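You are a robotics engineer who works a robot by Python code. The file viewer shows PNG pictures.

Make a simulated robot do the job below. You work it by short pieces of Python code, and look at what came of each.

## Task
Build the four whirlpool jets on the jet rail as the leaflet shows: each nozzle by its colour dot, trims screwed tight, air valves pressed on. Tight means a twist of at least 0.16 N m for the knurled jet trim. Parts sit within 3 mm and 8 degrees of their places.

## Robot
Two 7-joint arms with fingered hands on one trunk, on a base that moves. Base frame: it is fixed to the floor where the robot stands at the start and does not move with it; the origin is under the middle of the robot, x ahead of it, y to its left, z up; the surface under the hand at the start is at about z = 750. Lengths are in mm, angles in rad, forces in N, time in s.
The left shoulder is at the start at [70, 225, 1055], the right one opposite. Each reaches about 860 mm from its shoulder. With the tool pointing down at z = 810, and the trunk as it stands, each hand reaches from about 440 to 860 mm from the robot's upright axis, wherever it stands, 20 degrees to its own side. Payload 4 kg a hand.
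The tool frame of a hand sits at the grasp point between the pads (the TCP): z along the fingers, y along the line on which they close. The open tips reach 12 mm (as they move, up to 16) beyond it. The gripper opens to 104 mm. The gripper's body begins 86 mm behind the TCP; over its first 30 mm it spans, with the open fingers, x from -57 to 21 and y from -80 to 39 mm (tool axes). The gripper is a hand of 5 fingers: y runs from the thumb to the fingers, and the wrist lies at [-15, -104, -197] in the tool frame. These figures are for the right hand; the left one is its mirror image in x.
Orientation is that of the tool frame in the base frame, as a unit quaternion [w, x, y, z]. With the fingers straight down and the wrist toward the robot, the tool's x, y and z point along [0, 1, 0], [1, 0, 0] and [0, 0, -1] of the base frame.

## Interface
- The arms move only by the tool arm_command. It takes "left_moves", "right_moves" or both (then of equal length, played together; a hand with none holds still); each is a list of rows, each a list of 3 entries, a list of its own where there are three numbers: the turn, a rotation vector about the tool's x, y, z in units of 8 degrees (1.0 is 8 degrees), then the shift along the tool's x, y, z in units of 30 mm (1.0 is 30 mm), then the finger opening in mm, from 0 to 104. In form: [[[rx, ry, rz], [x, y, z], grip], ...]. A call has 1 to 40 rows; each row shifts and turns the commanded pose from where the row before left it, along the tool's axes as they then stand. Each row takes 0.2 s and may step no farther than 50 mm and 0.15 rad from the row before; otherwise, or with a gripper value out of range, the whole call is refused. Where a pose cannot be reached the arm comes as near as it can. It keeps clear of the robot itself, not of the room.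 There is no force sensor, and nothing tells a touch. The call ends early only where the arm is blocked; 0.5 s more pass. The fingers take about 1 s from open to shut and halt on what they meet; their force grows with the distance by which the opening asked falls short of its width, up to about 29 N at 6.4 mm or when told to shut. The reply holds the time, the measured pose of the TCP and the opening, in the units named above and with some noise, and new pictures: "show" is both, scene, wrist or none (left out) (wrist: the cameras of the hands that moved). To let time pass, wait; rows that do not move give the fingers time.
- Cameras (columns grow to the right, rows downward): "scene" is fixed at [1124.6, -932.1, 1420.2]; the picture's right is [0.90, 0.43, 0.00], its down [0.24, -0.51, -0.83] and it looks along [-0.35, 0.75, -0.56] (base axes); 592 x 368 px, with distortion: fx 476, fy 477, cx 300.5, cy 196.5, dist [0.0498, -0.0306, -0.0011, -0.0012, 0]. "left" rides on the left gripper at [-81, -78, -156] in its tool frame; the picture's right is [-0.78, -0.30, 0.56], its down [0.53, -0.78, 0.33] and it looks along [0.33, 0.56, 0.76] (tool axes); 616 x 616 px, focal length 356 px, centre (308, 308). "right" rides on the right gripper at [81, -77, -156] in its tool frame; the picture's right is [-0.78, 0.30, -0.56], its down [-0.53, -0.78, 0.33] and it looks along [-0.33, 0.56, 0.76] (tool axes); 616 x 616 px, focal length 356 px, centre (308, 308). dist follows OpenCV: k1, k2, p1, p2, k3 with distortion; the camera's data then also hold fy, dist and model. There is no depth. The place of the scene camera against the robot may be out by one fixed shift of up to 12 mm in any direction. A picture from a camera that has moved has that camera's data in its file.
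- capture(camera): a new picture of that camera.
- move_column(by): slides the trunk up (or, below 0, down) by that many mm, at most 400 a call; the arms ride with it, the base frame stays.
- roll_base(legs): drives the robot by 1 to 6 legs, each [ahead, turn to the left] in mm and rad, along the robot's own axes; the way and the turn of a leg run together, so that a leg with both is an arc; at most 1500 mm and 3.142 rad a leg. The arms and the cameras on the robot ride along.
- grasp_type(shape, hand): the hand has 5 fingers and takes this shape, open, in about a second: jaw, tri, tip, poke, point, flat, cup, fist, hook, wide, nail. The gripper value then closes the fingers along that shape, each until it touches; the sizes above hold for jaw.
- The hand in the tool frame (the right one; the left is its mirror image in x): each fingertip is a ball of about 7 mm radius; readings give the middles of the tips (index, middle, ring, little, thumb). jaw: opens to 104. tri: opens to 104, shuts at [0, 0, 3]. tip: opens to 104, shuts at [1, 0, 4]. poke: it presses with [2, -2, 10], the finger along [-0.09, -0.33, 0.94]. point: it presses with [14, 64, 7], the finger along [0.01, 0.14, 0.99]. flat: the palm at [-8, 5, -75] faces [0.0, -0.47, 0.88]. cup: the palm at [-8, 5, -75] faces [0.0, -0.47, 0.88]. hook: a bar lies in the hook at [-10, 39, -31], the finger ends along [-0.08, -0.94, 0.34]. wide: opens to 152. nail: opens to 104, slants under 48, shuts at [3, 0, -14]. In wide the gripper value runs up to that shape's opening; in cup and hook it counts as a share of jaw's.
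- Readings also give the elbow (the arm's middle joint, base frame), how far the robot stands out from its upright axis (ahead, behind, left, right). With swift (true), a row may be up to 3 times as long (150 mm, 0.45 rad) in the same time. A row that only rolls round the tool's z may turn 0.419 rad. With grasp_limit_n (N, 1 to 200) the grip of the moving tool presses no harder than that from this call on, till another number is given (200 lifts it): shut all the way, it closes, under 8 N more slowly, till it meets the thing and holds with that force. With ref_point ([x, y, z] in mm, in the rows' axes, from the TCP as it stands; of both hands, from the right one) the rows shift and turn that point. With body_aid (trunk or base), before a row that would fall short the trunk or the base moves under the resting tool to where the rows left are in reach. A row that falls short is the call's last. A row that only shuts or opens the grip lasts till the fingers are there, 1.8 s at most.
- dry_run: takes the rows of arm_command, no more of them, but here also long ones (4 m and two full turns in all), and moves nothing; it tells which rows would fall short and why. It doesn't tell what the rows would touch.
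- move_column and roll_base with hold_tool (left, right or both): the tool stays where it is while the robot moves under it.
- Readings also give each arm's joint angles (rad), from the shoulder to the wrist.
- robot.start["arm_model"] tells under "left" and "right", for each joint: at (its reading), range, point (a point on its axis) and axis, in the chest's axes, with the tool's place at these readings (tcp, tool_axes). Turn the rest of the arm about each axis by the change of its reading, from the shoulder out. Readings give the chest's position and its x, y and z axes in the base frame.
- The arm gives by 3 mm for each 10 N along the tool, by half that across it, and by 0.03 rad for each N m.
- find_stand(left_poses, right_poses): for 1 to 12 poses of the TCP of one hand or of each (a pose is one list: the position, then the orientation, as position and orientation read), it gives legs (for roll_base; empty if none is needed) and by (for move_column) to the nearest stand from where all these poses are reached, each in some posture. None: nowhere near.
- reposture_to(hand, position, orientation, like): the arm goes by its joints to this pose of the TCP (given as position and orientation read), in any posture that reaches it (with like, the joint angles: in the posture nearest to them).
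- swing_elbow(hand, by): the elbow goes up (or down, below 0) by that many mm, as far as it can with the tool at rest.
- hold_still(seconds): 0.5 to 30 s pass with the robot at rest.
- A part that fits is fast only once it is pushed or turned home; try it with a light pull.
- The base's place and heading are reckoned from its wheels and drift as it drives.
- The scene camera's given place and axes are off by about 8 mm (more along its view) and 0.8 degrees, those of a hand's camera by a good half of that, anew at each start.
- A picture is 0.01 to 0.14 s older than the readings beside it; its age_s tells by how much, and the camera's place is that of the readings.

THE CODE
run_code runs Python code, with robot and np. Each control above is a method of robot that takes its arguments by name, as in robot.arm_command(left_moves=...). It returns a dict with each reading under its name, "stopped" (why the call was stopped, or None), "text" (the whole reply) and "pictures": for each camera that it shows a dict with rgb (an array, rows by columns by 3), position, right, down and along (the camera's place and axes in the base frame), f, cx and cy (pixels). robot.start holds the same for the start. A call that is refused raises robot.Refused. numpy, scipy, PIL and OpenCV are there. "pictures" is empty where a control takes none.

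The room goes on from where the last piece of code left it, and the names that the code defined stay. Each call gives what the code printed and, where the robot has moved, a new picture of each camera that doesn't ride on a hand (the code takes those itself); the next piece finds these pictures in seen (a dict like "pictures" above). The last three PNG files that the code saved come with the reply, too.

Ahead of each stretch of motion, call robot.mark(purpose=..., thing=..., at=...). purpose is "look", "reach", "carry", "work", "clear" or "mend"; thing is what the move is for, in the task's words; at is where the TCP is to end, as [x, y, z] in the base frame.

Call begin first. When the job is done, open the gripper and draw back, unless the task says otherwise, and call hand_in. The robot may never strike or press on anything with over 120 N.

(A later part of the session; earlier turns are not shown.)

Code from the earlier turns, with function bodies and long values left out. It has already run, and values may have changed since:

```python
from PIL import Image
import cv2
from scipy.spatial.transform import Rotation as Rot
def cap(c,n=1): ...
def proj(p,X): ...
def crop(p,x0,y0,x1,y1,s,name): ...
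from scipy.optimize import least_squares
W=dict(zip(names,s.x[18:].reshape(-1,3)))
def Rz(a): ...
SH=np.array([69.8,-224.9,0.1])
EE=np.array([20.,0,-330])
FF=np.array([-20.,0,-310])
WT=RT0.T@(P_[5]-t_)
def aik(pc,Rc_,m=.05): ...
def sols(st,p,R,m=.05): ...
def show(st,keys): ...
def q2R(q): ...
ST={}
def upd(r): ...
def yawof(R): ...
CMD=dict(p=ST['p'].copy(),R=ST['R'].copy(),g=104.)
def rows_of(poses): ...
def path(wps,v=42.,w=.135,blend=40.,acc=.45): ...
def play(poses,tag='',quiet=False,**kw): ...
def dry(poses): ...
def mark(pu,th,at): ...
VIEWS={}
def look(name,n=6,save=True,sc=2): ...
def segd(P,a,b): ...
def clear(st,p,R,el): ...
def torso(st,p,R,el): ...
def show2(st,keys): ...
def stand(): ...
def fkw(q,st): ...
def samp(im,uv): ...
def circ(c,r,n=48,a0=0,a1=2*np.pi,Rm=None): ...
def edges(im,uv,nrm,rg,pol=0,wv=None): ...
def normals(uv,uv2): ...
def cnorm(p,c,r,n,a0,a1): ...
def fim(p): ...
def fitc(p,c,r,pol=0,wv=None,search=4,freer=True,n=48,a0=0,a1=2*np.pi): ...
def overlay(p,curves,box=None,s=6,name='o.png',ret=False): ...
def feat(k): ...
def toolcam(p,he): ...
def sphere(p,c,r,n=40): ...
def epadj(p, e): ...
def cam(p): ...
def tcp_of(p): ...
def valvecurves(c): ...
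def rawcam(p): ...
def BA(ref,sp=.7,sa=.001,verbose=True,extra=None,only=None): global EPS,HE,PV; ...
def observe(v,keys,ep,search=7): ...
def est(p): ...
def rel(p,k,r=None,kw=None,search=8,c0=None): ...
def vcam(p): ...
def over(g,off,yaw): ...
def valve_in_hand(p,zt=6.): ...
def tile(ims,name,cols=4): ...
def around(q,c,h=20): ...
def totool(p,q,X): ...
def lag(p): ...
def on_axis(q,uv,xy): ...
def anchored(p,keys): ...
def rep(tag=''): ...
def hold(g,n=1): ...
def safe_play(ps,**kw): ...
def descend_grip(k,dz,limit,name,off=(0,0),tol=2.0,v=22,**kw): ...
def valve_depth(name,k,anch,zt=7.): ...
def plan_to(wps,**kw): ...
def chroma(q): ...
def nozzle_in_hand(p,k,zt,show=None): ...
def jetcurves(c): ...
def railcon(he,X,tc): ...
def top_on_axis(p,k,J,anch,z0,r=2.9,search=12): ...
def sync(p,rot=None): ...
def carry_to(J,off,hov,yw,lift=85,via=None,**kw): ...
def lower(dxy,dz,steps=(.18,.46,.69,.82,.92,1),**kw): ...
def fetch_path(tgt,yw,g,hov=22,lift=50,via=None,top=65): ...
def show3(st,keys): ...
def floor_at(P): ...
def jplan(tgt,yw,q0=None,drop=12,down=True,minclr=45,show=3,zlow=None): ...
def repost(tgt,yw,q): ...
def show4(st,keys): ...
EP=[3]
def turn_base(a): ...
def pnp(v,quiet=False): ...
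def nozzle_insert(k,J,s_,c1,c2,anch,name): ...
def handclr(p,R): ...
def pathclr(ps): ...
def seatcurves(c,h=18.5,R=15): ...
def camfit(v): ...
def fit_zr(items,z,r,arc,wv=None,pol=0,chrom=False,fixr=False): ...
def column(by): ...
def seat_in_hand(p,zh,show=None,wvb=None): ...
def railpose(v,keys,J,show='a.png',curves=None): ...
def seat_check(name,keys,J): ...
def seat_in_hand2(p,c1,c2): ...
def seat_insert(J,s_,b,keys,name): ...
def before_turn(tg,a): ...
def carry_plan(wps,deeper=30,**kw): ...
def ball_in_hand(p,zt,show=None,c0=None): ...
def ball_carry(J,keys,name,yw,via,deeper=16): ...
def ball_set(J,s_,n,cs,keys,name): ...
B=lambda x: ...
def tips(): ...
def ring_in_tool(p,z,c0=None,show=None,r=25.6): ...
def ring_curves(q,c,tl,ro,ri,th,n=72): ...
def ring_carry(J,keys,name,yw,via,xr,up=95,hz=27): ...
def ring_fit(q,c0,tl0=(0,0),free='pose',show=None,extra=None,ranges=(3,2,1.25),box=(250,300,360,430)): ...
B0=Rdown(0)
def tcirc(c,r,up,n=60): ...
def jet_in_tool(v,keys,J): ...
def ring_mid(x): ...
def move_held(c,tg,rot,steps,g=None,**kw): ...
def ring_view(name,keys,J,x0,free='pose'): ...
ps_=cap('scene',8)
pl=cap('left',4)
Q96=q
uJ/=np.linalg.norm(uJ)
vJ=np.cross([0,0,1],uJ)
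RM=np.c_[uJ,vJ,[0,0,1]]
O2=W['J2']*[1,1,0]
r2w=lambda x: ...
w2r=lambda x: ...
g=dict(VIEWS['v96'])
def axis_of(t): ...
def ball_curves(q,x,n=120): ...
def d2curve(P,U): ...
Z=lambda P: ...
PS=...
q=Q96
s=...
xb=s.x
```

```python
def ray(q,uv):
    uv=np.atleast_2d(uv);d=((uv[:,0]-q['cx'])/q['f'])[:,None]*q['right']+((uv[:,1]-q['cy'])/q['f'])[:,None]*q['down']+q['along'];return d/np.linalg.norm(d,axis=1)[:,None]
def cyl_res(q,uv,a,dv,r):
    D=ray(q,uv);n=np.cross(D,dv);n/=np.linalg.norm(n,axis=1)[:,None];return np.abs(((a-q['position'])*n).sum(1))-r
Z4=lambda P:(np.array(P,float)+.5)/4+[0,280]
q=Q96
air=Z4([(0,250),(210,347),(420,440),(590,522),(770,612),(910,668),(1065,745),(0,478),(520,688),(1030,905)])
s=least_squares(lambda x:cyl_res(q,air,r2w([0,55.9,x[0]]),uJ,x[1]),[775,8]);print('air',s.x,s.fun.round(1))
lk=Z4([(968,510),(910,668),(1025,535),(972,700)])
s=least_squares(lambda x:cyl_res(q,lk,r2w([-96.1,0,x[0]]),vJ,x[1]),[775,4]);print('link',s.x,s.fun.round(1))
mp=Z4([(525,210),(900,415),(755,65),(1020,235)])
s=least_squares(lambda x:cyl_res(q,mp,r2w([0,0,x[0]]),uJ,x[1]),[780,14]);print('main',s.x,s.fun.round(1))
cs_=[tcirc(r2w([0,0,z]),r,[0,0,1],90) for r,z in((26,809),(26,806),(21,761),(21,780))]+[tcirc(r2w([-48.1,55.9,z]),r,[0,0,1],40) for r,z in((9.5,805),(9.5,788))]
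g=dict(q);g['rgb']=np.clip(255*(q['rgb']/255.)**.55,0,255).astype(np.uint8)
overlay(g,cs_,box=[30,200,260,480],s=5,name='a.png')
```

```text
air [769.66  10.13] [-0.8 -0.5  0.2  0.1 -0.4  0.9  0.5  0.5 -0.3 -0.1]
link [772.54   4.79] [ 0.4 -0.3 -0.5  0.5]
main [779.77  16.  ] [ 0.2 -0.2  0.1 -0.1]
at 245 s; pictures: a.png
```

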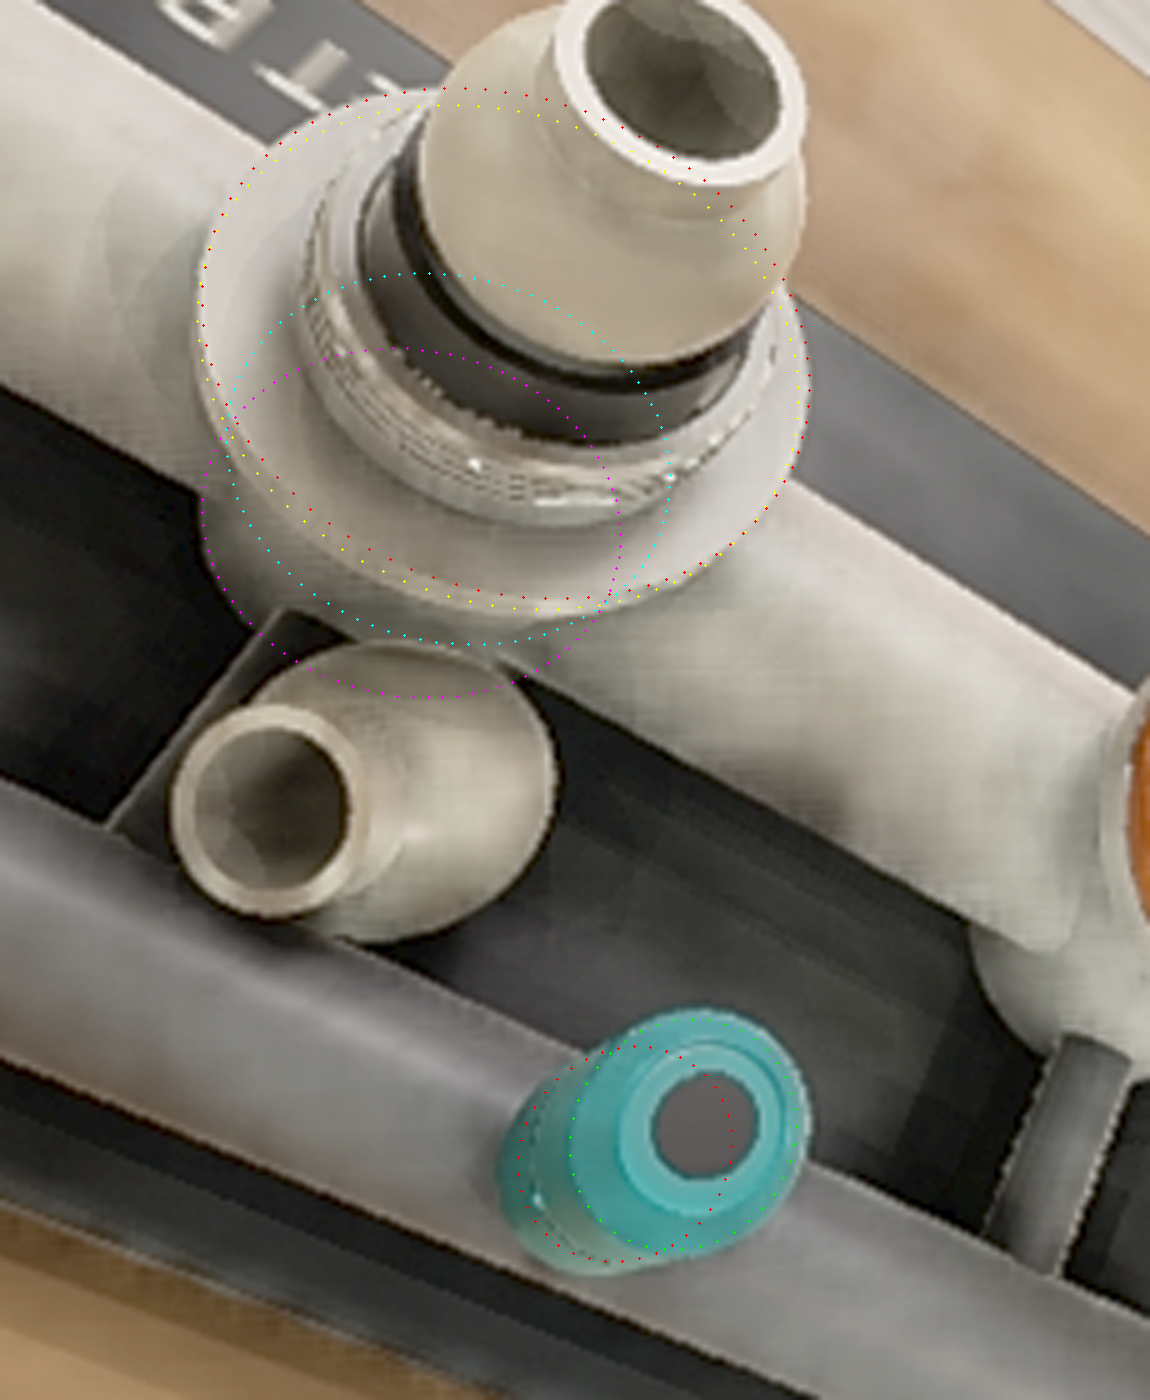

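```python
from scipy.spatial.transform import Slerp
def gpath(wps,v=40.,w=.13,blend=30.,acc=.45):
    P=[(CMD['p'].copy(),CMD['R'],CMD['g'])]+[(np.array(a,float),b,c) for a,b,c in wps];R0=P[-1][1]
    V=np.array([np.r_[a,Rot.from_matrix(b@R0.T).as_rotvec(),c] for a,b,c in P])
    def L(d): return max(np.linalg.norm(d[:3])/v,np.linalg.norm(d[3:6])/w,abs(d[6])/25.,1e-6)
    pts=[V[0]]
    for i in range(1,len(V)-1):
        a,b=V[i-1]-V[i],V[i+1]-V[i];la,lb=np.linalg.norm(a[:3])+1e-6,np.linalg.norm(b[:3])+1e-6
        A=V[i]+a*min(.5,blend/la);B=V[i]+b*min(.5,blend/lb)
        for t in np.linspace(0,1,9): pts.append((1-t)**2*A+2*t*(1-t)*V[i]+t*t*B)
    pts.append(V[-1]);pts=np.array(pts);s=np.r_[0,np.cumsum([L(d) for d in np.diff(pts,axis=0)])];T=s[-1];n=1
    while True:
        pr=np.minimum(1,acc*np.minimum(np.arange(1,n+1),np.arange(n,0,-1)))
        if pr.sum()>=T: break
        n+=1
    ss=np.cumsum(pr)/pr.sum()*T;out=np.array([np.interp(ss,s,pts[:,k]) for k in range(7)]).T
    return [(o[:3],Rot.from_rotvec(o[3:6]).as_matrix()@R0,o[6]) for o in out]
def chain(pts):
    o=[]
    for a,b in zip(pts[:-1],pts[1:]): o+=[np.array(a,float)*(1-t)+np.array(b,float)*t for t in np.linspace(0,1,5)]
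    return np.array(o)
def hand_tip(h):
    d=h-21.5
    return {'index':chain([(h,1,-4,7.5),(33+d,3,12,9),(47+d*.7,6,35,10),(35,8,75,13)]),'thumb':chain([(-h,0,-3,7.5),(-35-d,2,18,10),(-45-d*.6,3,50,14),(-45,3,85,24)]),
     'rest':np.vstack([chain([(30,-10,80,11),(40,-10,45,10),(15,-10,38,10),(-3,-9,47,8)]),chain([(30,-28,80,11),(35,-27,45,10),(12,-26,42,10),(-7,-25,56,8)]),chain([(20,-46,85,12),(25,-45,50,10),(5,-40,50,10),(-8,-36,62,8)])])}
def cyl(P,u,v,r,z0,z1):
    a=np.hypot(P[:,0]-u,P[:,1]-v)-r;b=np.maximum(z0-P[:,2],P[:,2]-z1);return np.where((a>0)|(b>0),np.hypot(np.maximum(a,0),np.maximum(b,0)),np.maximum(a,b))
def rail_d(Pw,balls=(1,2,3)):
    P=w2r(Pw);D={'plate':P[:,2]-761,'air':np.hypot(P[:,1]-55.9,P[:,2]-770.8)-10,'main':np.hypot(P[:,1],P[:,2]-780)-16}
    for i in range(4):
        u=96.1*(i-1);D['J%d'%(i+1)]=np.min([cyl(P,u,0,21,760,809),cyl(P,u,0,26,805,812),cyl(P,u,0,19,800,821),cyl(P,u,0,16,800,828)],0)
        if i in balls: D['ball%d'%(i+1)]=np.minimum(np.linalg.norm(P-[u,0,837],axis=1)-14.7,cyl(P,u,0,9.5,837,853))
        D['link%d'%(i+1)]=np.where((P[:,1]>10)&(P[:,1]<56),np.hypot(P[:,0]-u,P[:,2]-771.5)-4.8,99)
    for u in(-48.1,144.1): D['V%d'%(1+(u>0))]=cyl(P,u,55.9,9.7,780,810)
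    return D
def hand_rail(p,R,H,**kw):
    o={}
    for k,S in H.items():
        D=rail_d(p+S[:,:3]@(R@B0.T).T,**kw);b=min(D,key=lambda n:(D[n]-S[:,3]).min());o[k]=(b,round(float((D[b]-S[:,3]).min()),1))
    return o
ab=axis_of(xb[3:5]);cb=xb[:3]
def neck_pose(spin,roll=0,pitch=0,along=15.):
    X=np.cross(ab,[0,0,1.]);X/=np.linalg.norm(X);Y=np.cross(ab,X);M=np.c_[X,Y,ab]@Rot.from_euler('ZXY',[spin,roll,pitch],degrees=True).as_matrix()
    return cb+along*ab-M@[0,.5,-3.5],M@B0
print(ab,np.cross(ab,[0,0,1.]))
for spin in (5,15,25):
  for roll in (0,12,24):
    pp,R=neck_pose(spin,roll);Zh=-R[:,2]
    t=CMD['p'];ps=gpath([(t+[0,0,60],CMD['R'],52),(pp+70*Zh+[0,0,25],R,40),(pp+30*Zh,R,29),(pp,R,29)])
    Q,E=sols(stand(),pp,R,.1)
    print(spin,roll,'tilt %.0f'%np.degrees(np.arccos(Zh[2])),hand_rail(pp,R,hand_tip(21.5)),'leaf %.0f'%pathclr(ps),len(Q),len(ps),dry(ps)[:150].replace('\n',' ')[:110])
```

```text
[-0.51  0.54  0.67] [ 0.54  0.51 -0.  ]
Traceback (most recent call last):
  File "code136", line 51, in <module>
    Q,E=sols(stand(),pp,R,.1)
        ~~~~^^^^^^^^^^^^^^^^^
  File "code11", line 21, in sols
    x,y,h,z=st;B=Rz(h);Q,E=aik(B.T@(np.array(p)-[x,y,z]),B.T@R,m);return Q,E@B.T+[x,y,z]
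                           ~~~^^^^^^^^^^^^^^^^^^^^^^^^^^^^^^^^^^^
  File "code11", line 11, in aik
    R3=Rot.from_rotvec(PS[:,None]*u)*Ra
                       ~~^^^^^^^^
TypeError: list indices must be integers or slices, not tuple
at 245 s; pictures: none, as the robot has not moved
```

```python
PS=np.linspace(-np.pi,np.pi,144,endpoint=False)
print(EE,FF,SH,WT)
for spin in (5,15,25):
  for roll in (0,12,24):
    pp,R=neck_pose(spin,roll);Zh=-R[:,2]
    t=CMD['p'];ps=gpath([(t+[0,0,60],CMD['R'],52),(pp+70*Zh+[0,0,25],R,40),(pp+30*Zh,R,29),(pp,R,29)])
    Qs,Es=sols(stand(),pp,R,.1)
    print(spin,roll,'tilt %.0f'%np.degrees(np.arccos(Zh[2])),hand_rail(pp,R,hand_tip(21.5)),'leaf %.0f'%pathclr(ps),len(Qs),len(ps),dry(ps)[:150].replace('\n',' ')[:110])
```

```text
[  20.    0. -330.] [ -20.    0. -310.] [  69.8 -224.9    0.1] [ -15.   -104.42 -197.21]
5 0 tilt 48 {'index': ('J2', 3.1), 'thumb': ('air', 0.6), 'rest': ('ball2', 19.2)} leaf 63 82 14 every row is in reach right fingertips at the last pose, as now bent (base frame): [[907.0, -12.0, 793.0], [86
5 12 tilt 36 {'index': ('J2', 3.3), 'thumb': ('air', 0.6), 'rest': ('ball2', 6.2)} leaf 93 108 13 every row is in reach right fingertips at the last pose, as now bent (base frame): [[909.0, -14.0, 795.0], [87
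5 24 tilt 24 {'index': ('J2', 3.4), 'thumb': ('air', 0.5), 'rest': ('ball2', -8.4)} leaf 124 110 13 every row is in reach right fingertips at the last pose, as now bent (base frame): [[911.0, -16.0, 796.0], [88
15 0 tilt 48 {'index': ('link2', 3.7), 'thumb': ('air', 3.6), 'rest': ('ball2', 21.2)} leaf 69 88 15 every row is in reach right fingertips at the last pose, as now bent (base frame): [[904.0, -10.0, 789.0], [87
15 12 tilt 37 {'index': ('link2', 3.7), 'thumb': ('air', 3.6), 'rest': ('ball2', 8.1)} leaf 102 110 14 every row is in reach right fingertips at the last pose, as now bent (base frame): [[906.0, -11.0, 790.0], [87
15 24 tilt 26 {'index': ('link2', 3.8), 'thumb': ('V1', 2.1), 'rest': ('ball2', -5.1)} leaf 135 110 14 every row is in reach right fingertips at the last pose, as now bent (base frame): [[909.0, -13.0, 792.0], [88
25 0 tilt 48 {'index': ('air', 0.8), 'thumb': ('V1', 3.5), 'rest': ('J2', 21.5)} leaf 78 103 16 every row is in reach right fingertips at the last pose, as now bent (base frame): [[900.0, -9.0, 785.0], [871
25 12 tilt 38 {'index': ('link2', 2.5), 'thumb': ('V1', 2.6), 'rest': ('ball2', 10.1)} leaf 113 110 15 every row is in reach right fingertips at the last pose, as now bent (base frame): [[903.0, -10.0, 786.0], [88
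25 24 tilt 28 {'index': ('link2', 2.6), 'thumb': ('V1', 1.7), 'rest': ('ball2', -3.3)} leaf 148 111 15 every row is in reach right fingertips at the last pose, as now bent (base frame): [[905.0, -11.0, 788.0], [89
at 245 s; pictures: scene
```

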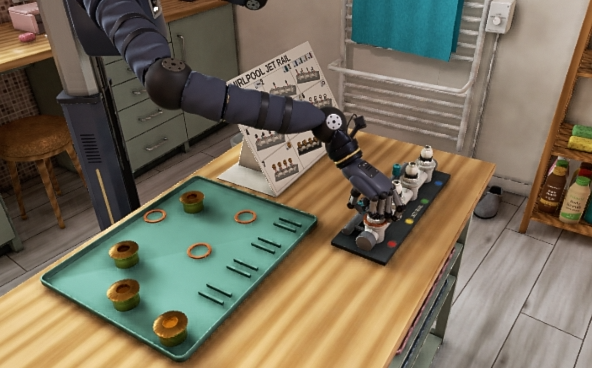

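```python
pp,Rn=neck_pose(15,0);Zh=-Rn[:,2];q0=np.array(ST['r']['right_joint angles'])
for d in (0,70):
    pz=pp+d*Zh+[0,0,25*(d>0)];Qs,Es=sols(stand(),pz,Rn,.05);o=np.argsort(np.linalg.norm(Qs-q0,axis=1))
    for i in o[:40:4]: print(d,Qs[i].round(2),Es[i].round(),'%.0f'%clear(stand(),pz,Rn,Es[i]),'%.2f'%np.linalg.norm(Qs[i]-q0))
t=CMD['p'];ps=gpath([(t+[0,0,62],CMD['R'],52),(pp+60*Zh+[0,0,35],Rn,52)])
for a_,b_,c_ in ps: print(a_.round(),hand_rail(a_,b_,hand_tip(32)))
```

```text
0 [ 0.98  0.87 -1.47  1.24  0.31 -0.75  0.26] [ 554. -228. 1091.] 69 0.94
0 [ 0.91  0.87 -1.34  1.24  0.29 -0.77  0.19] [ 547. -230. 1078.] 69 0.96
0 [ 0.83  0.85 -1.21  1.24  0.27 -0.78  0.11] [ 539. -231. 1065.] 69 1.01
0 [ 1.24  0.85 -1.92  1.24  0.36 -0.69  0.52] [ 575. -211. 1135.] 69 1.09
0 [ 1.31  0.83 -2.04  1.24  0.37 -0.67  0.6 ] [ 580. -204. 1147.] 69 1.18
0 [ 1.37  0.81 -2.16  1.24  0.38 -0.65  0.68] [ 585. -195. 1158.] 69 1.27
0 [ 1.43  0.78 -2.27  1.24  0.38 -0.64  0.76] [ 589. -186. 1168.] 69 1.38
0 [ 1.48  0.74 -2.38  1.24  0.39 -0.62  0.84] [ 593. -175. 1178.] 69 1.48
0 [ 1.52  0.71 -2.48  1.24  0.39 -0.6   0.92] [ 596. -164. 1187.] 69 1.59
0 [ 0.48  0.6  -0.43  1.24  0.1  -0.86 -0.41] [ 484. -197.  978.] 37 1.78
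70 [ 1.06  0.94 -1.43  1.53  0.37 -1.01  0.22] [ 557. -242. 1114.] 72 1.04
70 [ 0.96  0.92 -1.28  1.53  0.34 -1.03  0.16] [ 550. -243. 1098.] 72 1.06
70 [ 0.87  0.9  -1.15  1.53  0.31 -1.05  0.09] [ 542. -243. 1081.] 72 1.12
70 [ 0.79  0.88 -1.02  1.53  0.29 -1.07  0.02] [ 534. -241. 1065.] 72 1.20
70 [ 0.72  0.84 -0.9   1.53  0.26 -1.09 -0.05] [ 526. -237. 1049.] 72 1.29
70 [ 0.65  0.8  -0.79  1.53  0.23 -1.1  -0.12] [ 518. -233. 1034.] 68 1.40
70 [ 0.6   0.76 -0.68  1.53  0.2  -1.12 -0.18] [ 510. -227. 1019.] 59 1.51
70 [ 0.55  0.71 -0.59  1.53  0.16 -1.13 -0.25] [ 501. -219. 1005.] 50 1.62
70 [ 1.74  0.74 -2.51  1.53  0.51 -0.78  0.83] [ 594. -174. 1243.] 72 1.73
70 [ 0.46  0.58 -0.38  1.53  0.08 -1.15 -0.42] [ 480. -194.  974.] 25 1.90
[ 919. -136.  834.] {'index': ('J1', 7.0), 'thumb': ('J1', 9.9), 'rest': ('J1', 35.0)}
[ 917. -132.  867.] {'index': ('J1', 30.8), 'thumb': ('J1', 32.3), 'rest': ('J1', 67.9)}
[ 911. -120.  875.] {'index': ('J1', 39.2), 'thumb': ('J1', 43.1), 'rest': ('J1', 76.6)}
[ 906. -108.  875.] {'index': ('J1', 42.6), 'thumb': ('J1', 48.5), 'rest': ('ball2', 75.1)}
[900. -96. 874.] {'index': ('ball2', 34.1), 'thumb': ('V1', 52.2), 'rest': ('ball2', 65.1)}
[895. -84. 872.] {'index': ('ball2', 21.6), 'thumb': ('V1', 50.5), 'rest': ('ball2', 57.5)}
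[889. -72. 871.] {'index': ('ball2', 13.1), 'thumb': ('V1', 49.8), 'rest': ('ball2', 53.4)}
[884. -60. 870.] {'index': ('ball2', 11.0), 'thumb': ('V1', 49.9), 'rest': ('ball2', 52.9)}
[878. -48. 869.] {'index': ('ball2', 17.1), 'thumb': ('V1', 51.2), 'rest': ('ball2', 56.9)}
[873. -36. 867.] {'index': ('ball2', 28.7), 'thumb': ('V1', 54.0), 'rest': ('ball2', 64.8)}
[867. -25. 866.] {'index': ('ball2', 40.8), 'thumb': ('V1', 58.5), 'rest': ('ball3', 69.6)}
[862. -14. 865.] {'index': ('ball3', 52.5), 'thumb': ('V1', 63.7), 'rest': ('ball3', 71.2)}
[860.  -9. 864.] {'index': ('ball3', 54.0), 'thumb': ('V1', 66.7), 'rest': ('ball3', 73.3)}
at 245 s; pictures: none, as the robot has not moved
```

```python
t=CMD['p'].copy();R0=CMD['R'];Rh=Slerp([0,1],Rot.from_matrix([R0,Rn]))(.45).as_matrix();ph=pp+60*Zh+[0,0,30]
ps=gpath([(t+[0,0,62],R0,52),([868,-85,885],Rh,52),(ph,Rn,52)],blend=25)
print(min(min(v[1] for v in hand_rail(a_,b_,hand_tip(32)).values()) for a_,b_,c_ in ps[1:]),hand_rail(ph,Rn,hand_tip(60)),pathclr(ps));assert dry(ps).startswith('every row')
mark('mend','white eyeball',pp)
play(ps)
r=upd(robot.grasp_type(shape='tip',hand='right'));CMD['g']=104;print(tips())
ps=gpath([(pp+42*Zh+[0,0,8],Rn,45),(pp+26*Zh,Rn,29)],v=20,blend=10)
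print([hand_rail(a_,b_,hand_tip(c_/2+7)) for a_,b_,c_ in ps[::2]])
play(ps+hold(29,0));p=look('v97');print(tips(),lag(p))
```

```text
30.0 {'index': ('ball3', 31.8), 'thumb': ('V1', 65.1), 'rest': ('ball3', 71.0)} 77.6766943270829
 t=247.9 p [859.8  -7.9 857.4] err [-0.2  0.7 -1.9] [-0.5  0.  -0.1] yaw 58 g 52.2 elbow [ 560. -238. 1115.] q [ 1.07  0.93 -1.44  1.51  0.37 -1.    0.22] clr 74 cz 1216 
[[ 57.4  -0.4  -3.4]
 [ -3.4  -9.3  46.3]
 [ -7.1 -24.6  55.8]
 [ -8.3 -35.6  61.4]
 [-59.4   1.1  -1.4]]
[{'index': ('ball3', 33.8), 'thumb': ('V1', 57.7), 'rest': ('ball3', 67.3)}, {'index': ('air', 30.0), 'thumb': ('V1', 32.3), 'rest': ('ball3', 53.1)}, {'index': ('air', 12.1), 'thumb': ('V1', 20.0), 'rest': ('J3', 39.8)}]
 t=250.3 p [877.  -28.6 804.7] err [-0.4 -1.6 -2. ] [-0.5  0.1 -0.1] yaw 58 g 39.6 elbow [ 558. -228. 1099.] q [ 1.    0.89 -1.48  1.34  0.31 -0.84  0.27] clr 64 cz 1216 
[[ 26.2   0.1  -4.2]
 [ -4.1  -9.3  47.2]
 [ -7.2 -25.2  54.8]
 [ -7.7 -37.1  61.2]
 [-25.6   0.8  -2.4]] [-1.   -2.3  -1.95]
at 250 s; pictures: scene, w.png
```

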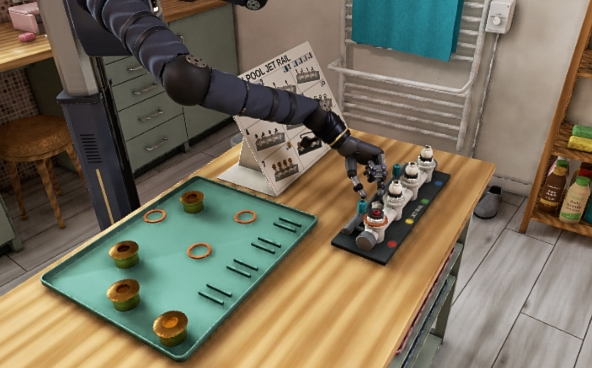

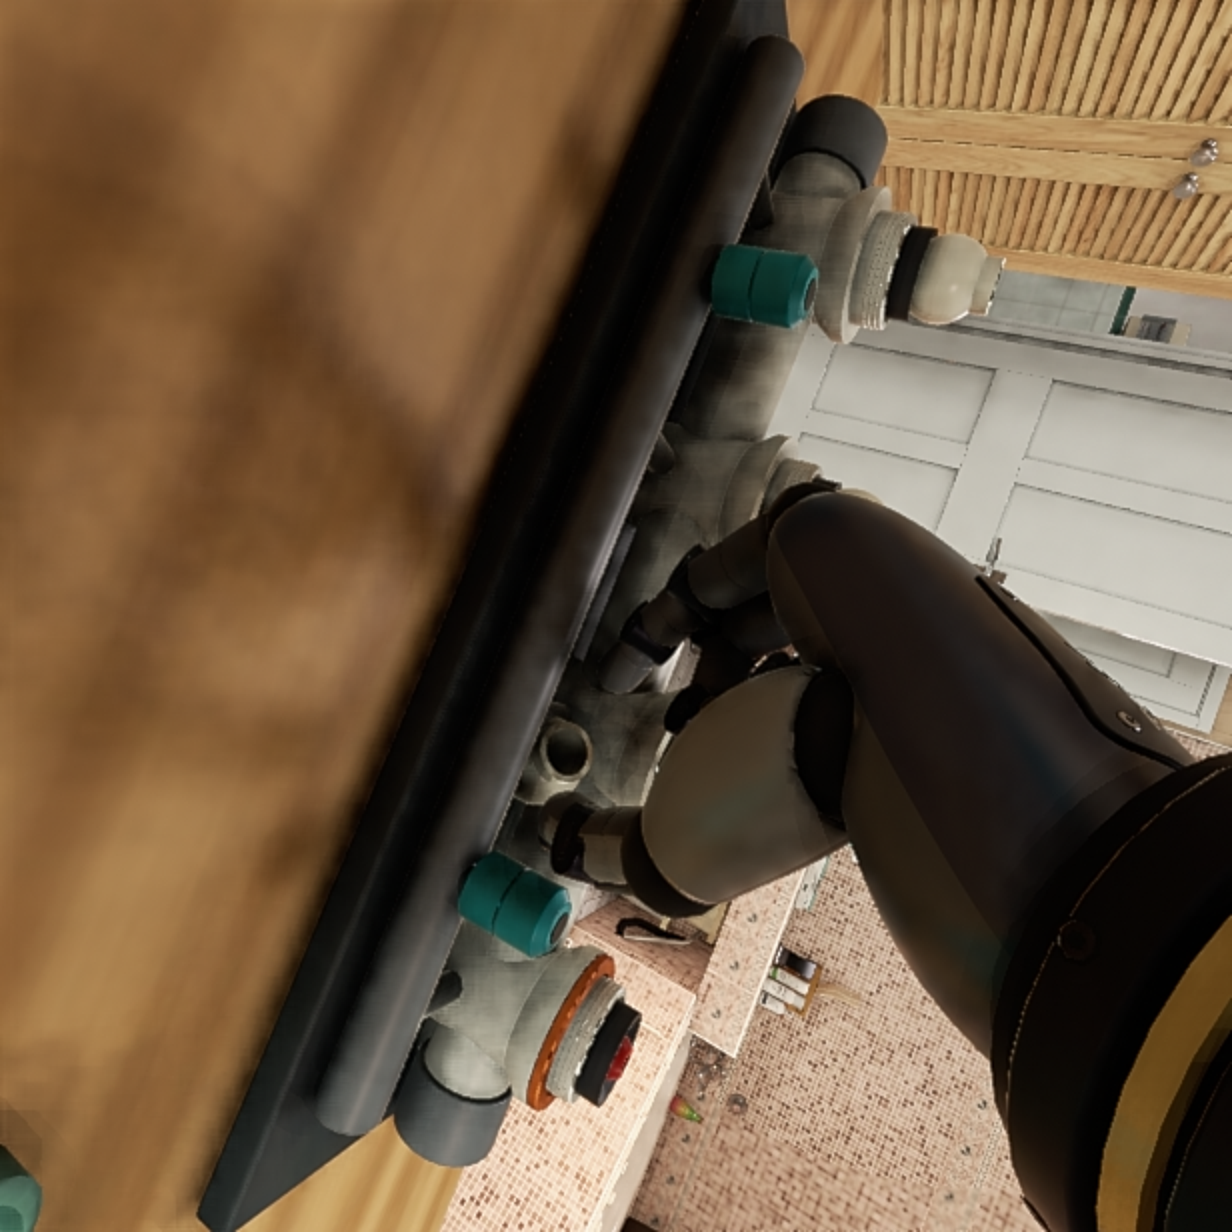

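```python
p=look('v97',n=10,save=False);q=cam(p);g=dict(q);g['rgb']=np.clip(255*(q['rgb']/255.)**.55,0,255).astype(np.uint8)
cs_=ball_curves(q,xb,36)+[np.vstack([tcirc(r2w([-48.1,55.9,810]),4.35,[0,0,1],16),tcirc(r2w([-96.1,0,821]),19,[0,0,1],60),tcirc(r2w([-96.1,0,809]),26,[0,0,1],60)])]
overlay(g,cs_,box=[220,310,350,570],s=5,name='a.png')
overlay(g,[np.zeros((1,3))],box=[245,340,315,420],s=14,name='b.png');print(tips(),lag(p))
```

```text
[[ 26.2   0.1  -4.2]
 [ -4.1  -9.3  47.2]
 [ -7.2 -25.2  54.8]
 [ -7.7 -37.1  61.2]
 [-25.6   0.8  -2.4]] [-0.98 -2.31 -1.98]
at 250 s; pictures: a.png, b.png
```

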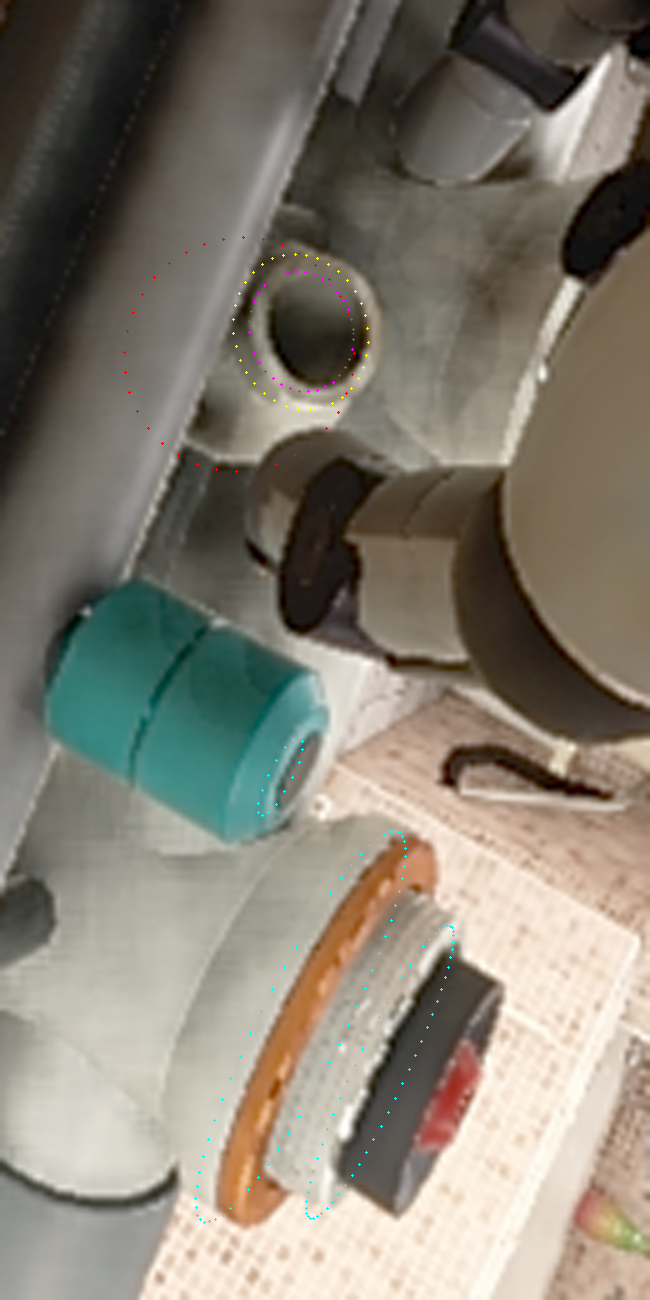

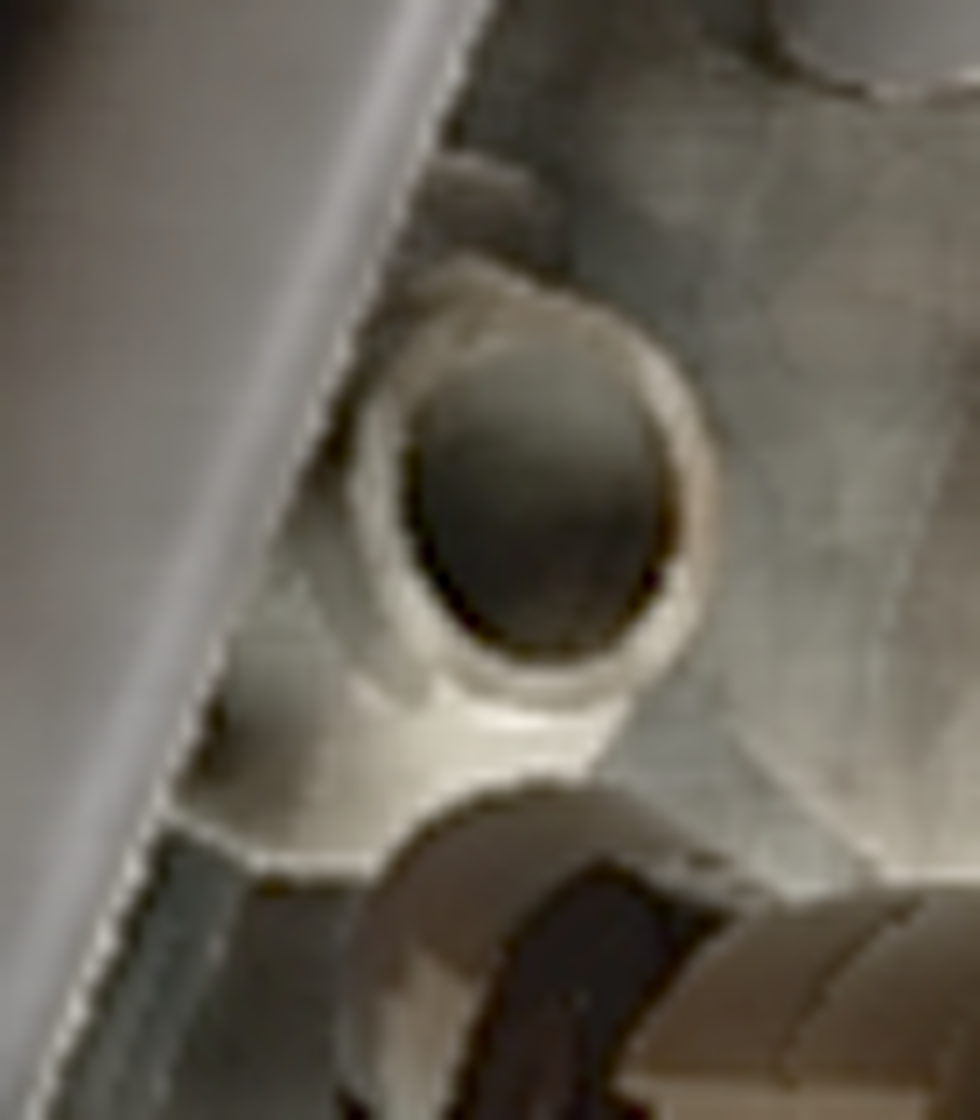

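```python
def fresh():
    upd(robot.capture(camera='right'))
fresh();print(tips(),ST['g'])
Z14=lambda P:(np.array(P,float)+.5)/14+[245,340]
Z8=lambda P:(np.array(P,float)+.5)/8+[40,300]
PA=[Z8([(335,322),(420,262),(490,232),(560,223),(650,238),(720,270),(775,335),(808,440),(795,520),(750,600),(690,655),(620,690),(540,706)]),
    Z8([(196,495),(210,420),(270,350),(360,325),(450,355),(505,440),(510,510),(480,595),(420,650),(350,664),(270,640),(215,570)]),
    Z8([(231,495),(255,415),(300,375),(360,361),(430,385),(475,450),(482,500),(460,570),(410,612),(350,625),(280,600),(240,545)])]
PB=[Z14([(250,868),(330,876),(600,765),(630,710),(470,250)]),Z14([(352,480),(385,600),(440,675),(550,712),(650,680),(712,570),(718,480),(690,380),(620,305)]),
    Z14([(403,470),(425,385),(490,335),(560,335),(630,380),(672,460),(680,530),(660,600),(610,648),(545,665),(480,640),(425,565)])]
def shq(q,d): q=dict(q);q['position']=q['position']+d;return q
q97=cam(VIEWS['v97'])
def f(x):
    qb=shq(q97,x[6:9]);r=[d2curve(P,proj(Q96,C))/.4 for P,C in zip(PA,ball_curves(Q96,x[:6]))]+[d2curve(P,proj(qb,C))/.4 for P,C in zip(PB,ball_curves(qb,x[:6]))]
    return np.concatenate(r+[(proj(qb,W['V1'])[0]-[279.5,464.5])/.6,x[6:9]/1.2])
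s=least_squares(f,np.r_[xb,0,0,0],x_scale=[1,1,1,.05,.05,1,1,1,1],loss='soft_l1');xb2=s.x[:6];qb=shq(q97,s.x[6:9]);a2=axis_of(xb2[3:5])
print(w2r(xb2[:3]),a2@RM,s.x[5:],np.sqrt((s.fun**2).mean()))
nt,upt=totool(VIEWS['v97'],qb,xb2[:3]+16*a2);ct,_=totool(VIEWS['v97'],qb,xb2[:3]);print('neck',nt,'centre',ct,'axis',(nt-ct)/16)
```

```text
[[ 26.2   0.1  -4.2]
 [ -4.1  -9.3  47.2]
 [ -7.2 -25.2  54.8]
 [ -7.7 -37.1  61.2]
 [-25.6   0.8  -2.4]] 39.6
[-13.07  33.23 776.87] [0.46 0.58 0.67] [ 9.41 -1.12 -1.01 -1.07] 0.9204913631102937
neck [  3.38  -2.17 -25.48] centre [  3.6   -1.97 -41.48] axis [-0.01 -0.01  1.  ]
at 250 s; pictures: none, as the robot has not moved
```

```python
p=look('v98',save=False);qv=vcam(p);qv['rgb']=np.clip(255*(p['rgb']/255.)**.55,0,255).astype(np.uint8);T=tips()
print(CMD['g'],ST['r']['time'],ST['r']['right_grip_width'])
overlay(qv,[sphere(qv,T[0],7,30),sphere(qv,T[4],7,30),tcirc(nt,9.4,[0,0,1],30),sphere(qv,T[1],7,30)],box=[240,270,400,470],s=6,name='a.png')
```

```text
29.0 250.3 39.6
at 250 s; pictures: a.png
```

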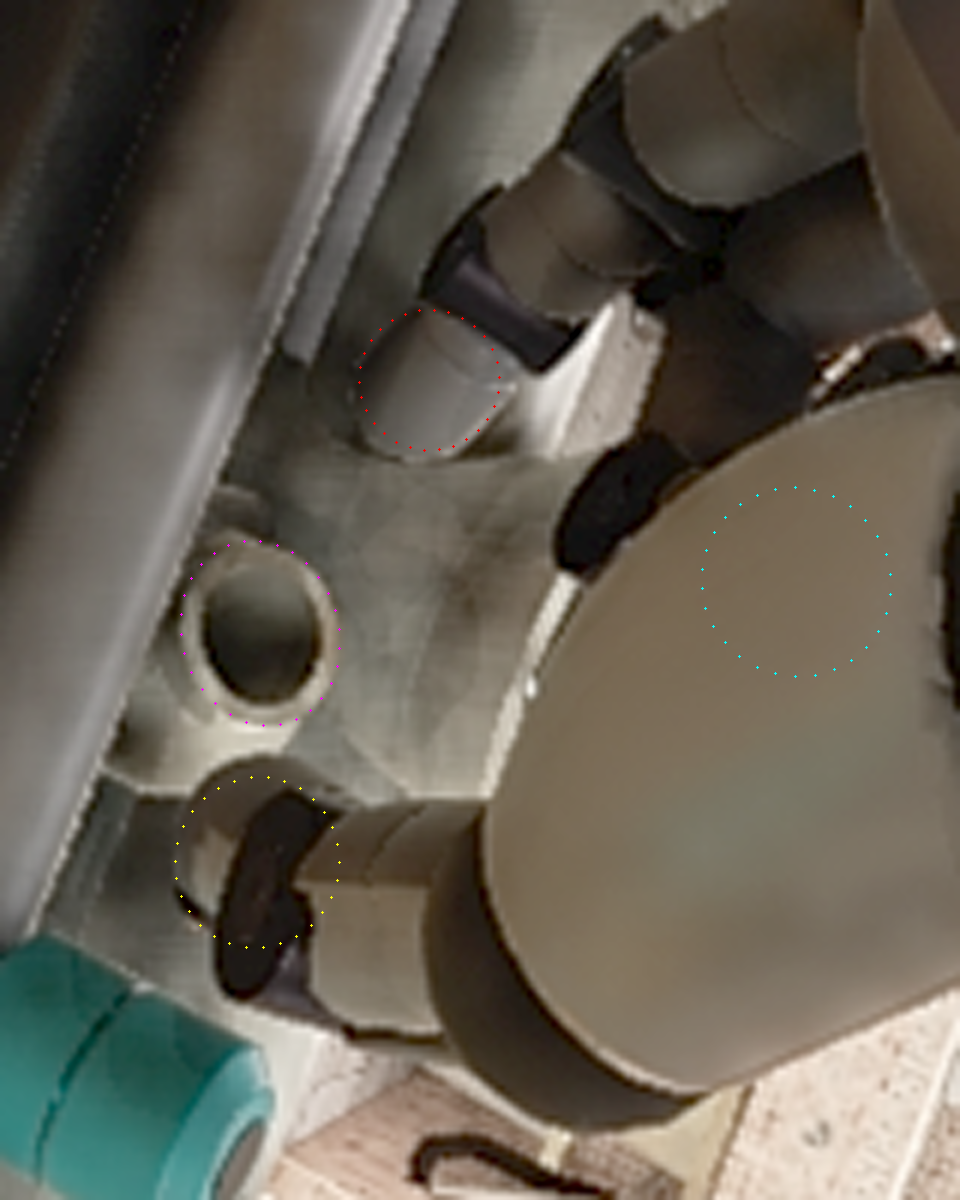

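```python
def go_tool(d,steps,rot=(0,0,0),about=(0,0,0),g=None,**kw):
    """shift by d and turn by rot about a point, all in the tool's z-up frame; steps: (share along Z, share across)"""
    M=CMD['R']@B0.T;p0=CMD['p'].copy();R0=CMD['R'];ps=[];c=np.array(about,float)
    for sz,sl in steps:
        Rr=Rot.from_rotvec(M@np.array(rot,float)*sl).as_matrix()
        ps.append((p0+M@c+M@(np.array(d,float)*[sl,sl,sz])-Rr@M@c,Rr@R0,CMD['g'] if g is None else g))
    txt=dry(ps);assert txt.startswith('every row'),txt
    return play(ps,**kw)
def neck_in_tool(p,c0,keepz=True):
    q=vcam(p);c,r,e=fitc(q,c0,7.3,search=6,pol=1);return c,r,e
l0=lag(p)
go_tool(nt-[.3,.5,-2.1-7],((.15,.45),(.45,.9),(.8,1),(1,1)),grasp_limit_n=10)
p=look('v99',save=False);qv=vcam(p);print(tips()[[0,4]],lag(p)-l0)
M=CMD['R']@B0.T;zt=-9.1-(M.T@(lag(p)-l0))[2];c,r_,e=neck_in_tool(p,[.3,.5,zt]);print(c,r_,e)
qv['rgb']=np.clip(255*(p['rgb']/255.)**.55,0,255).astype(np.uint8);T=tips()
overlay(qv,[sphere(qv,T[0],7,30),sphere(qv,T[4],7,30),tcirc(c,9.4,[0,0,1],30)],box=[240,300,370,470],s=7,name='a.png')
```

```text
t=252.4 p [888.4 -34.6 796.7] err [-0.9 -0.3 -0.4] [-0.4  0.1  0. ] yaw 59 g 28.5 elbow [ 557. -230. 1096.] q [ 1.    0.87 -1.48  1.26  0.32 -0.78  0.25] clr 71 cz 1216 
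[[ 21.1   0.   -4. ]
 [-21.7   0.8  -2.5]] [0.07 1.62 1.18]
Traceback (most recent call last):
  File "code144", line 15, in <module>
    M=CMD['R']@B0.T;zt=-9.1-(M.T@(lag(p)-l0))[2];c,r_,e=neck_in_tool(p,[.3,.5,zt]);print(c,r_,e)
                                                        ~~~~~~~~~~~~^^^^^^^^^^^^^^
  File "code144", line 11, in neck_in_tool
    q=vcam(p);c,r,e=fitc(q,c0,7.3,search=6,pol=1);return c,r,e
                    ~~~~^^^^^^^^^^^^^^^^^^^^^^^^^
  File "code20", line 34, in fitc
    sc=(np.sign(g)*np.sqrt(np.abs(g))).sum(1);u=proj(p,c)[0]+D[sc.argmax(),0];c=onz(p,*u,c[2])
                                                                                ~~~^^^^^^^^^^^
  File "code2", line 29, in onz
    d=ray(p,u,v);return p['position']+d*(z-p['position'][2])/d[2]
TypeError: ray() takes 2 positional arguments but 3 were given
at 252 s; pictures: scene
```

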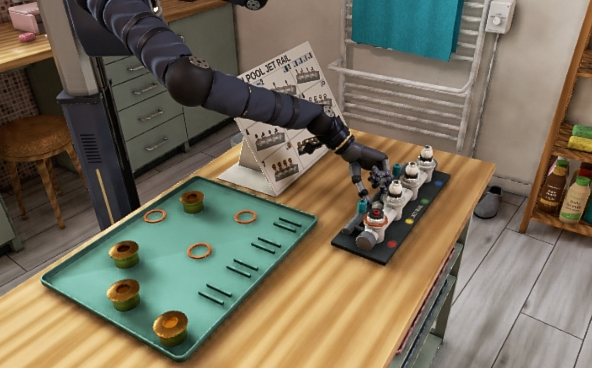

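```python
import linecache,re
src=''.join(linecache.getlines('code2'))
exec(src[src.index('def ray('):src.index('def onz(')])
import types,dis
def gnames(co):
    o={i.argval for i in dis.get_instructions(co) if i.opname=='LOAD_GLOBAL'}
    for k in co.co_consts:
        if isinstance(k,types.CodeType): o|=gnames(k)
    return o
USED={}
for k_,v_ in list(globals().items()):
    if isinstance(v_,types.FunctionType) and v_.__code__.co_filename.startswith('code'):
        for n_ in gnames(v_.__code__):
            if n_ in globals(): USED.setdefault(n_,[]).append(k_)
print({k_:v_[:3] for k_,v_ in USED.items() if not isinstance(globals()[k_],(types.FunctionType,types.ModuleType,type))})
print(sorted(k_ for k_ in USED if isinstance(globals()[k_],types.FunctionType) and int(re.sub(r'\D','',globals()[k_].__code__.co_filename) or 0)>100))
p=VIEWS['v99'];qv=vcam(p)
M=CMD['R']@B0.T;zt=-9.1-(M.T@(lag(p)-l0))[2];c,r_,e=neck_in_tool(p,[.3,.5,zt]);print(c,r_,e,M.T@(lag(p)-l0))
qv['rgb']=np.clip(255*(p['rgb']/255.)**.55,0,255).astype(np.uint8);T=tips()
overlay(qv,[sphere(qv,T[0],7,30),sphere(qv,T[4],7,30),tcirc(c,9.4,[0,0,1],30)],box=[240,300,370,470],s=7,name='a.png')
```

```text
{'robot': ['cap', 'play', 'dry'], 'names': ['res'], 'views': ['res'], 'RA': ['yawscan', 'fkw'], 'SH': ['aik', 'clear'], 'EE': ['aik'], 'RT0': ['aik'], 'PS': ['aik'], 'WT': ['aik', 'clear', 'torso'], 'RNG': ['aik', 'jplan'], 'FF': ['aik'], 'q4s': ['aik'], 'd4': ['aik'], 'yaws': ['show', 'show2', 'show3'], 'W': ['show', 'show2', 'BA'], 'ST': ['upd', 'rep', 'look'], 'CMD': ['rep', 'rows_of', 'path'], 'VIEWS': ['look', 'BA', 'observe'], 'CAMT': ['clear', 'torso', 'handclr'], 'LEAF': ['clear', 'handclr'], 'FE': ['feat'], 'M0': ['toolcam', 'cam', 'tcp_of'], 'C0': ['toolcam', 'cam', 'tcp_of'], 'OBS': ['BA', 'observe',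 'pnp'], 'TIPOBS': ['BA'], 'HE': ['BA', 'cam', 'vcam'], 'GROUPS': ['BA'], 'EPOCH': ['BA', 'observe', 'camfit'], 'ACAM': ['valve_in_hand', 'nozzle_in_hand', 'seat_in_hand'], 'NCOL': ['nozzle_in_hand'], 'TRIMS': ['floor_at'], 'EP': ['turn_base', 'railpose', 'jet_in_tool'], 'EPS': ['camfit'], 'PV': ['camfit'], 'c2': ['ball_carry'], 'c1': ['ball_carry'], 'q97': ['f'], 'PA': ['f'], 'PB': ['f'], 'Q96': ['f'], 'a': ['B'], 'RG': ['ring_fit'], 'B0': ['move_held', 'hand_rail', 'neck_pose'], 'O2': ['r2w', 'w2r'], 'RM': ['r2w', 'w2r'], 'ab': ['neck_pose'], 'cb': ['neck_pose']}
['axis_of', 'ball_curves', 'chain', 'cyl', 'd2curve', 'gaussian_filter', 'gnames', 'jet_in_tool', 'least_squares', 'map_coordinates', 'rail_d', 'ring_curves', 'ring_fit', 'ring_mid', 'shq', 'tcirc', 'tips', 'w2r']
[ -0.65   1.17 -10.73] 7.279418591071404 0.15609325757107578 [ 1.09 -0.42  1.63]
at 252 s; pictures: a.png
```

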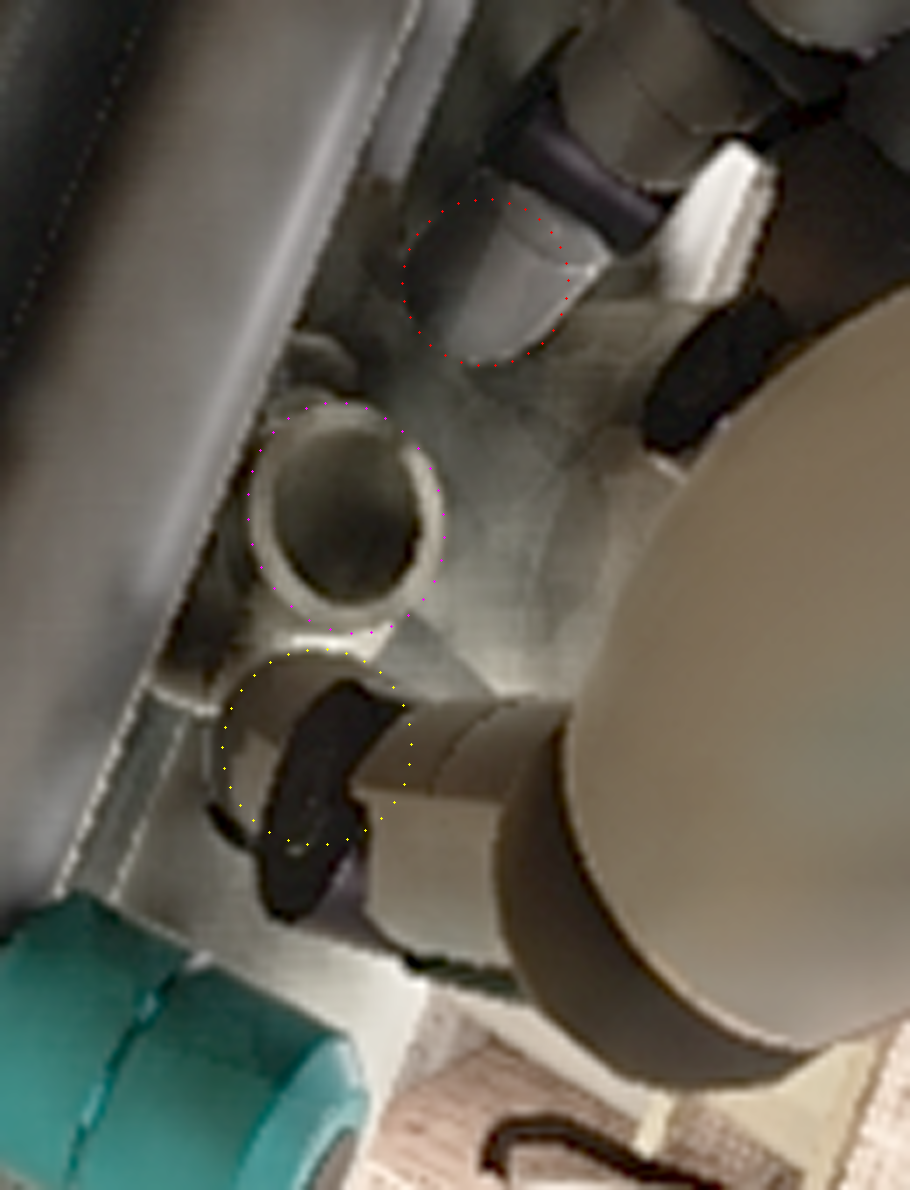

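```python
l0=lag(p)
go_tool(c-[-.3,.4,-1.55],((.4,.8),(.8,1),(1,1)),quiet=True)
p=look('v100',save=False);dl=M.T@(lag(p)-l0);c,r_,e=neck_in_tool(p,[-.3,.4,-1.55-dl[2]]);print(c,r_,e,dl,tips()[[0,4]])
assert np.linalg.norm(c[:2]-[-.3,.4])<2 and dl[2]<2
play(hold(0),grasp_limit_n=10)
p2=look('v101',save=False);c2_,r_,e=neck_in_tool(p2,c);print(c2_,r_,e,M.T@(lag(p2)-l0),tips()[[0,4]])
tile([cv2.resize(np.clip(255*(x['rgb'][310:450,240:370]/255.)**.55,0,255).astype(np.uint8),None,fx=6,fy=6,interpolation=cv2.INTER_CUBIC) for x in(p,p2)],'a.png')
```

```text
[-0.39 -0.58 -0.84] 7.207046020863398 0.16985095804094483 [ 0.33  0.6  -0.71] [[ 21.1   0.   -4. ]
 [-21.7   0.8  -2.5]]
 t=254.4 p [892.5 -39.7 788.9] err [-0.8 -0.4 -1.6] [-0.4  0.1  0. ] yaw 59 g 18.5 elbow [ 553. -227. 1095.] q [ 0.99  0.86 -1.48  1.23  0.31 -0.76  0.25] clr 70 cz 1216 
[-0.97  0.43 -0.84] 7.181254893901458 0.2290985362502766 [ 0.12  0.55 -0.52] [[ 13.2   1.1  -2.6]
 [-16.2   0.4  -1.7]]
at 254 s; pictures: scene, a.png
```

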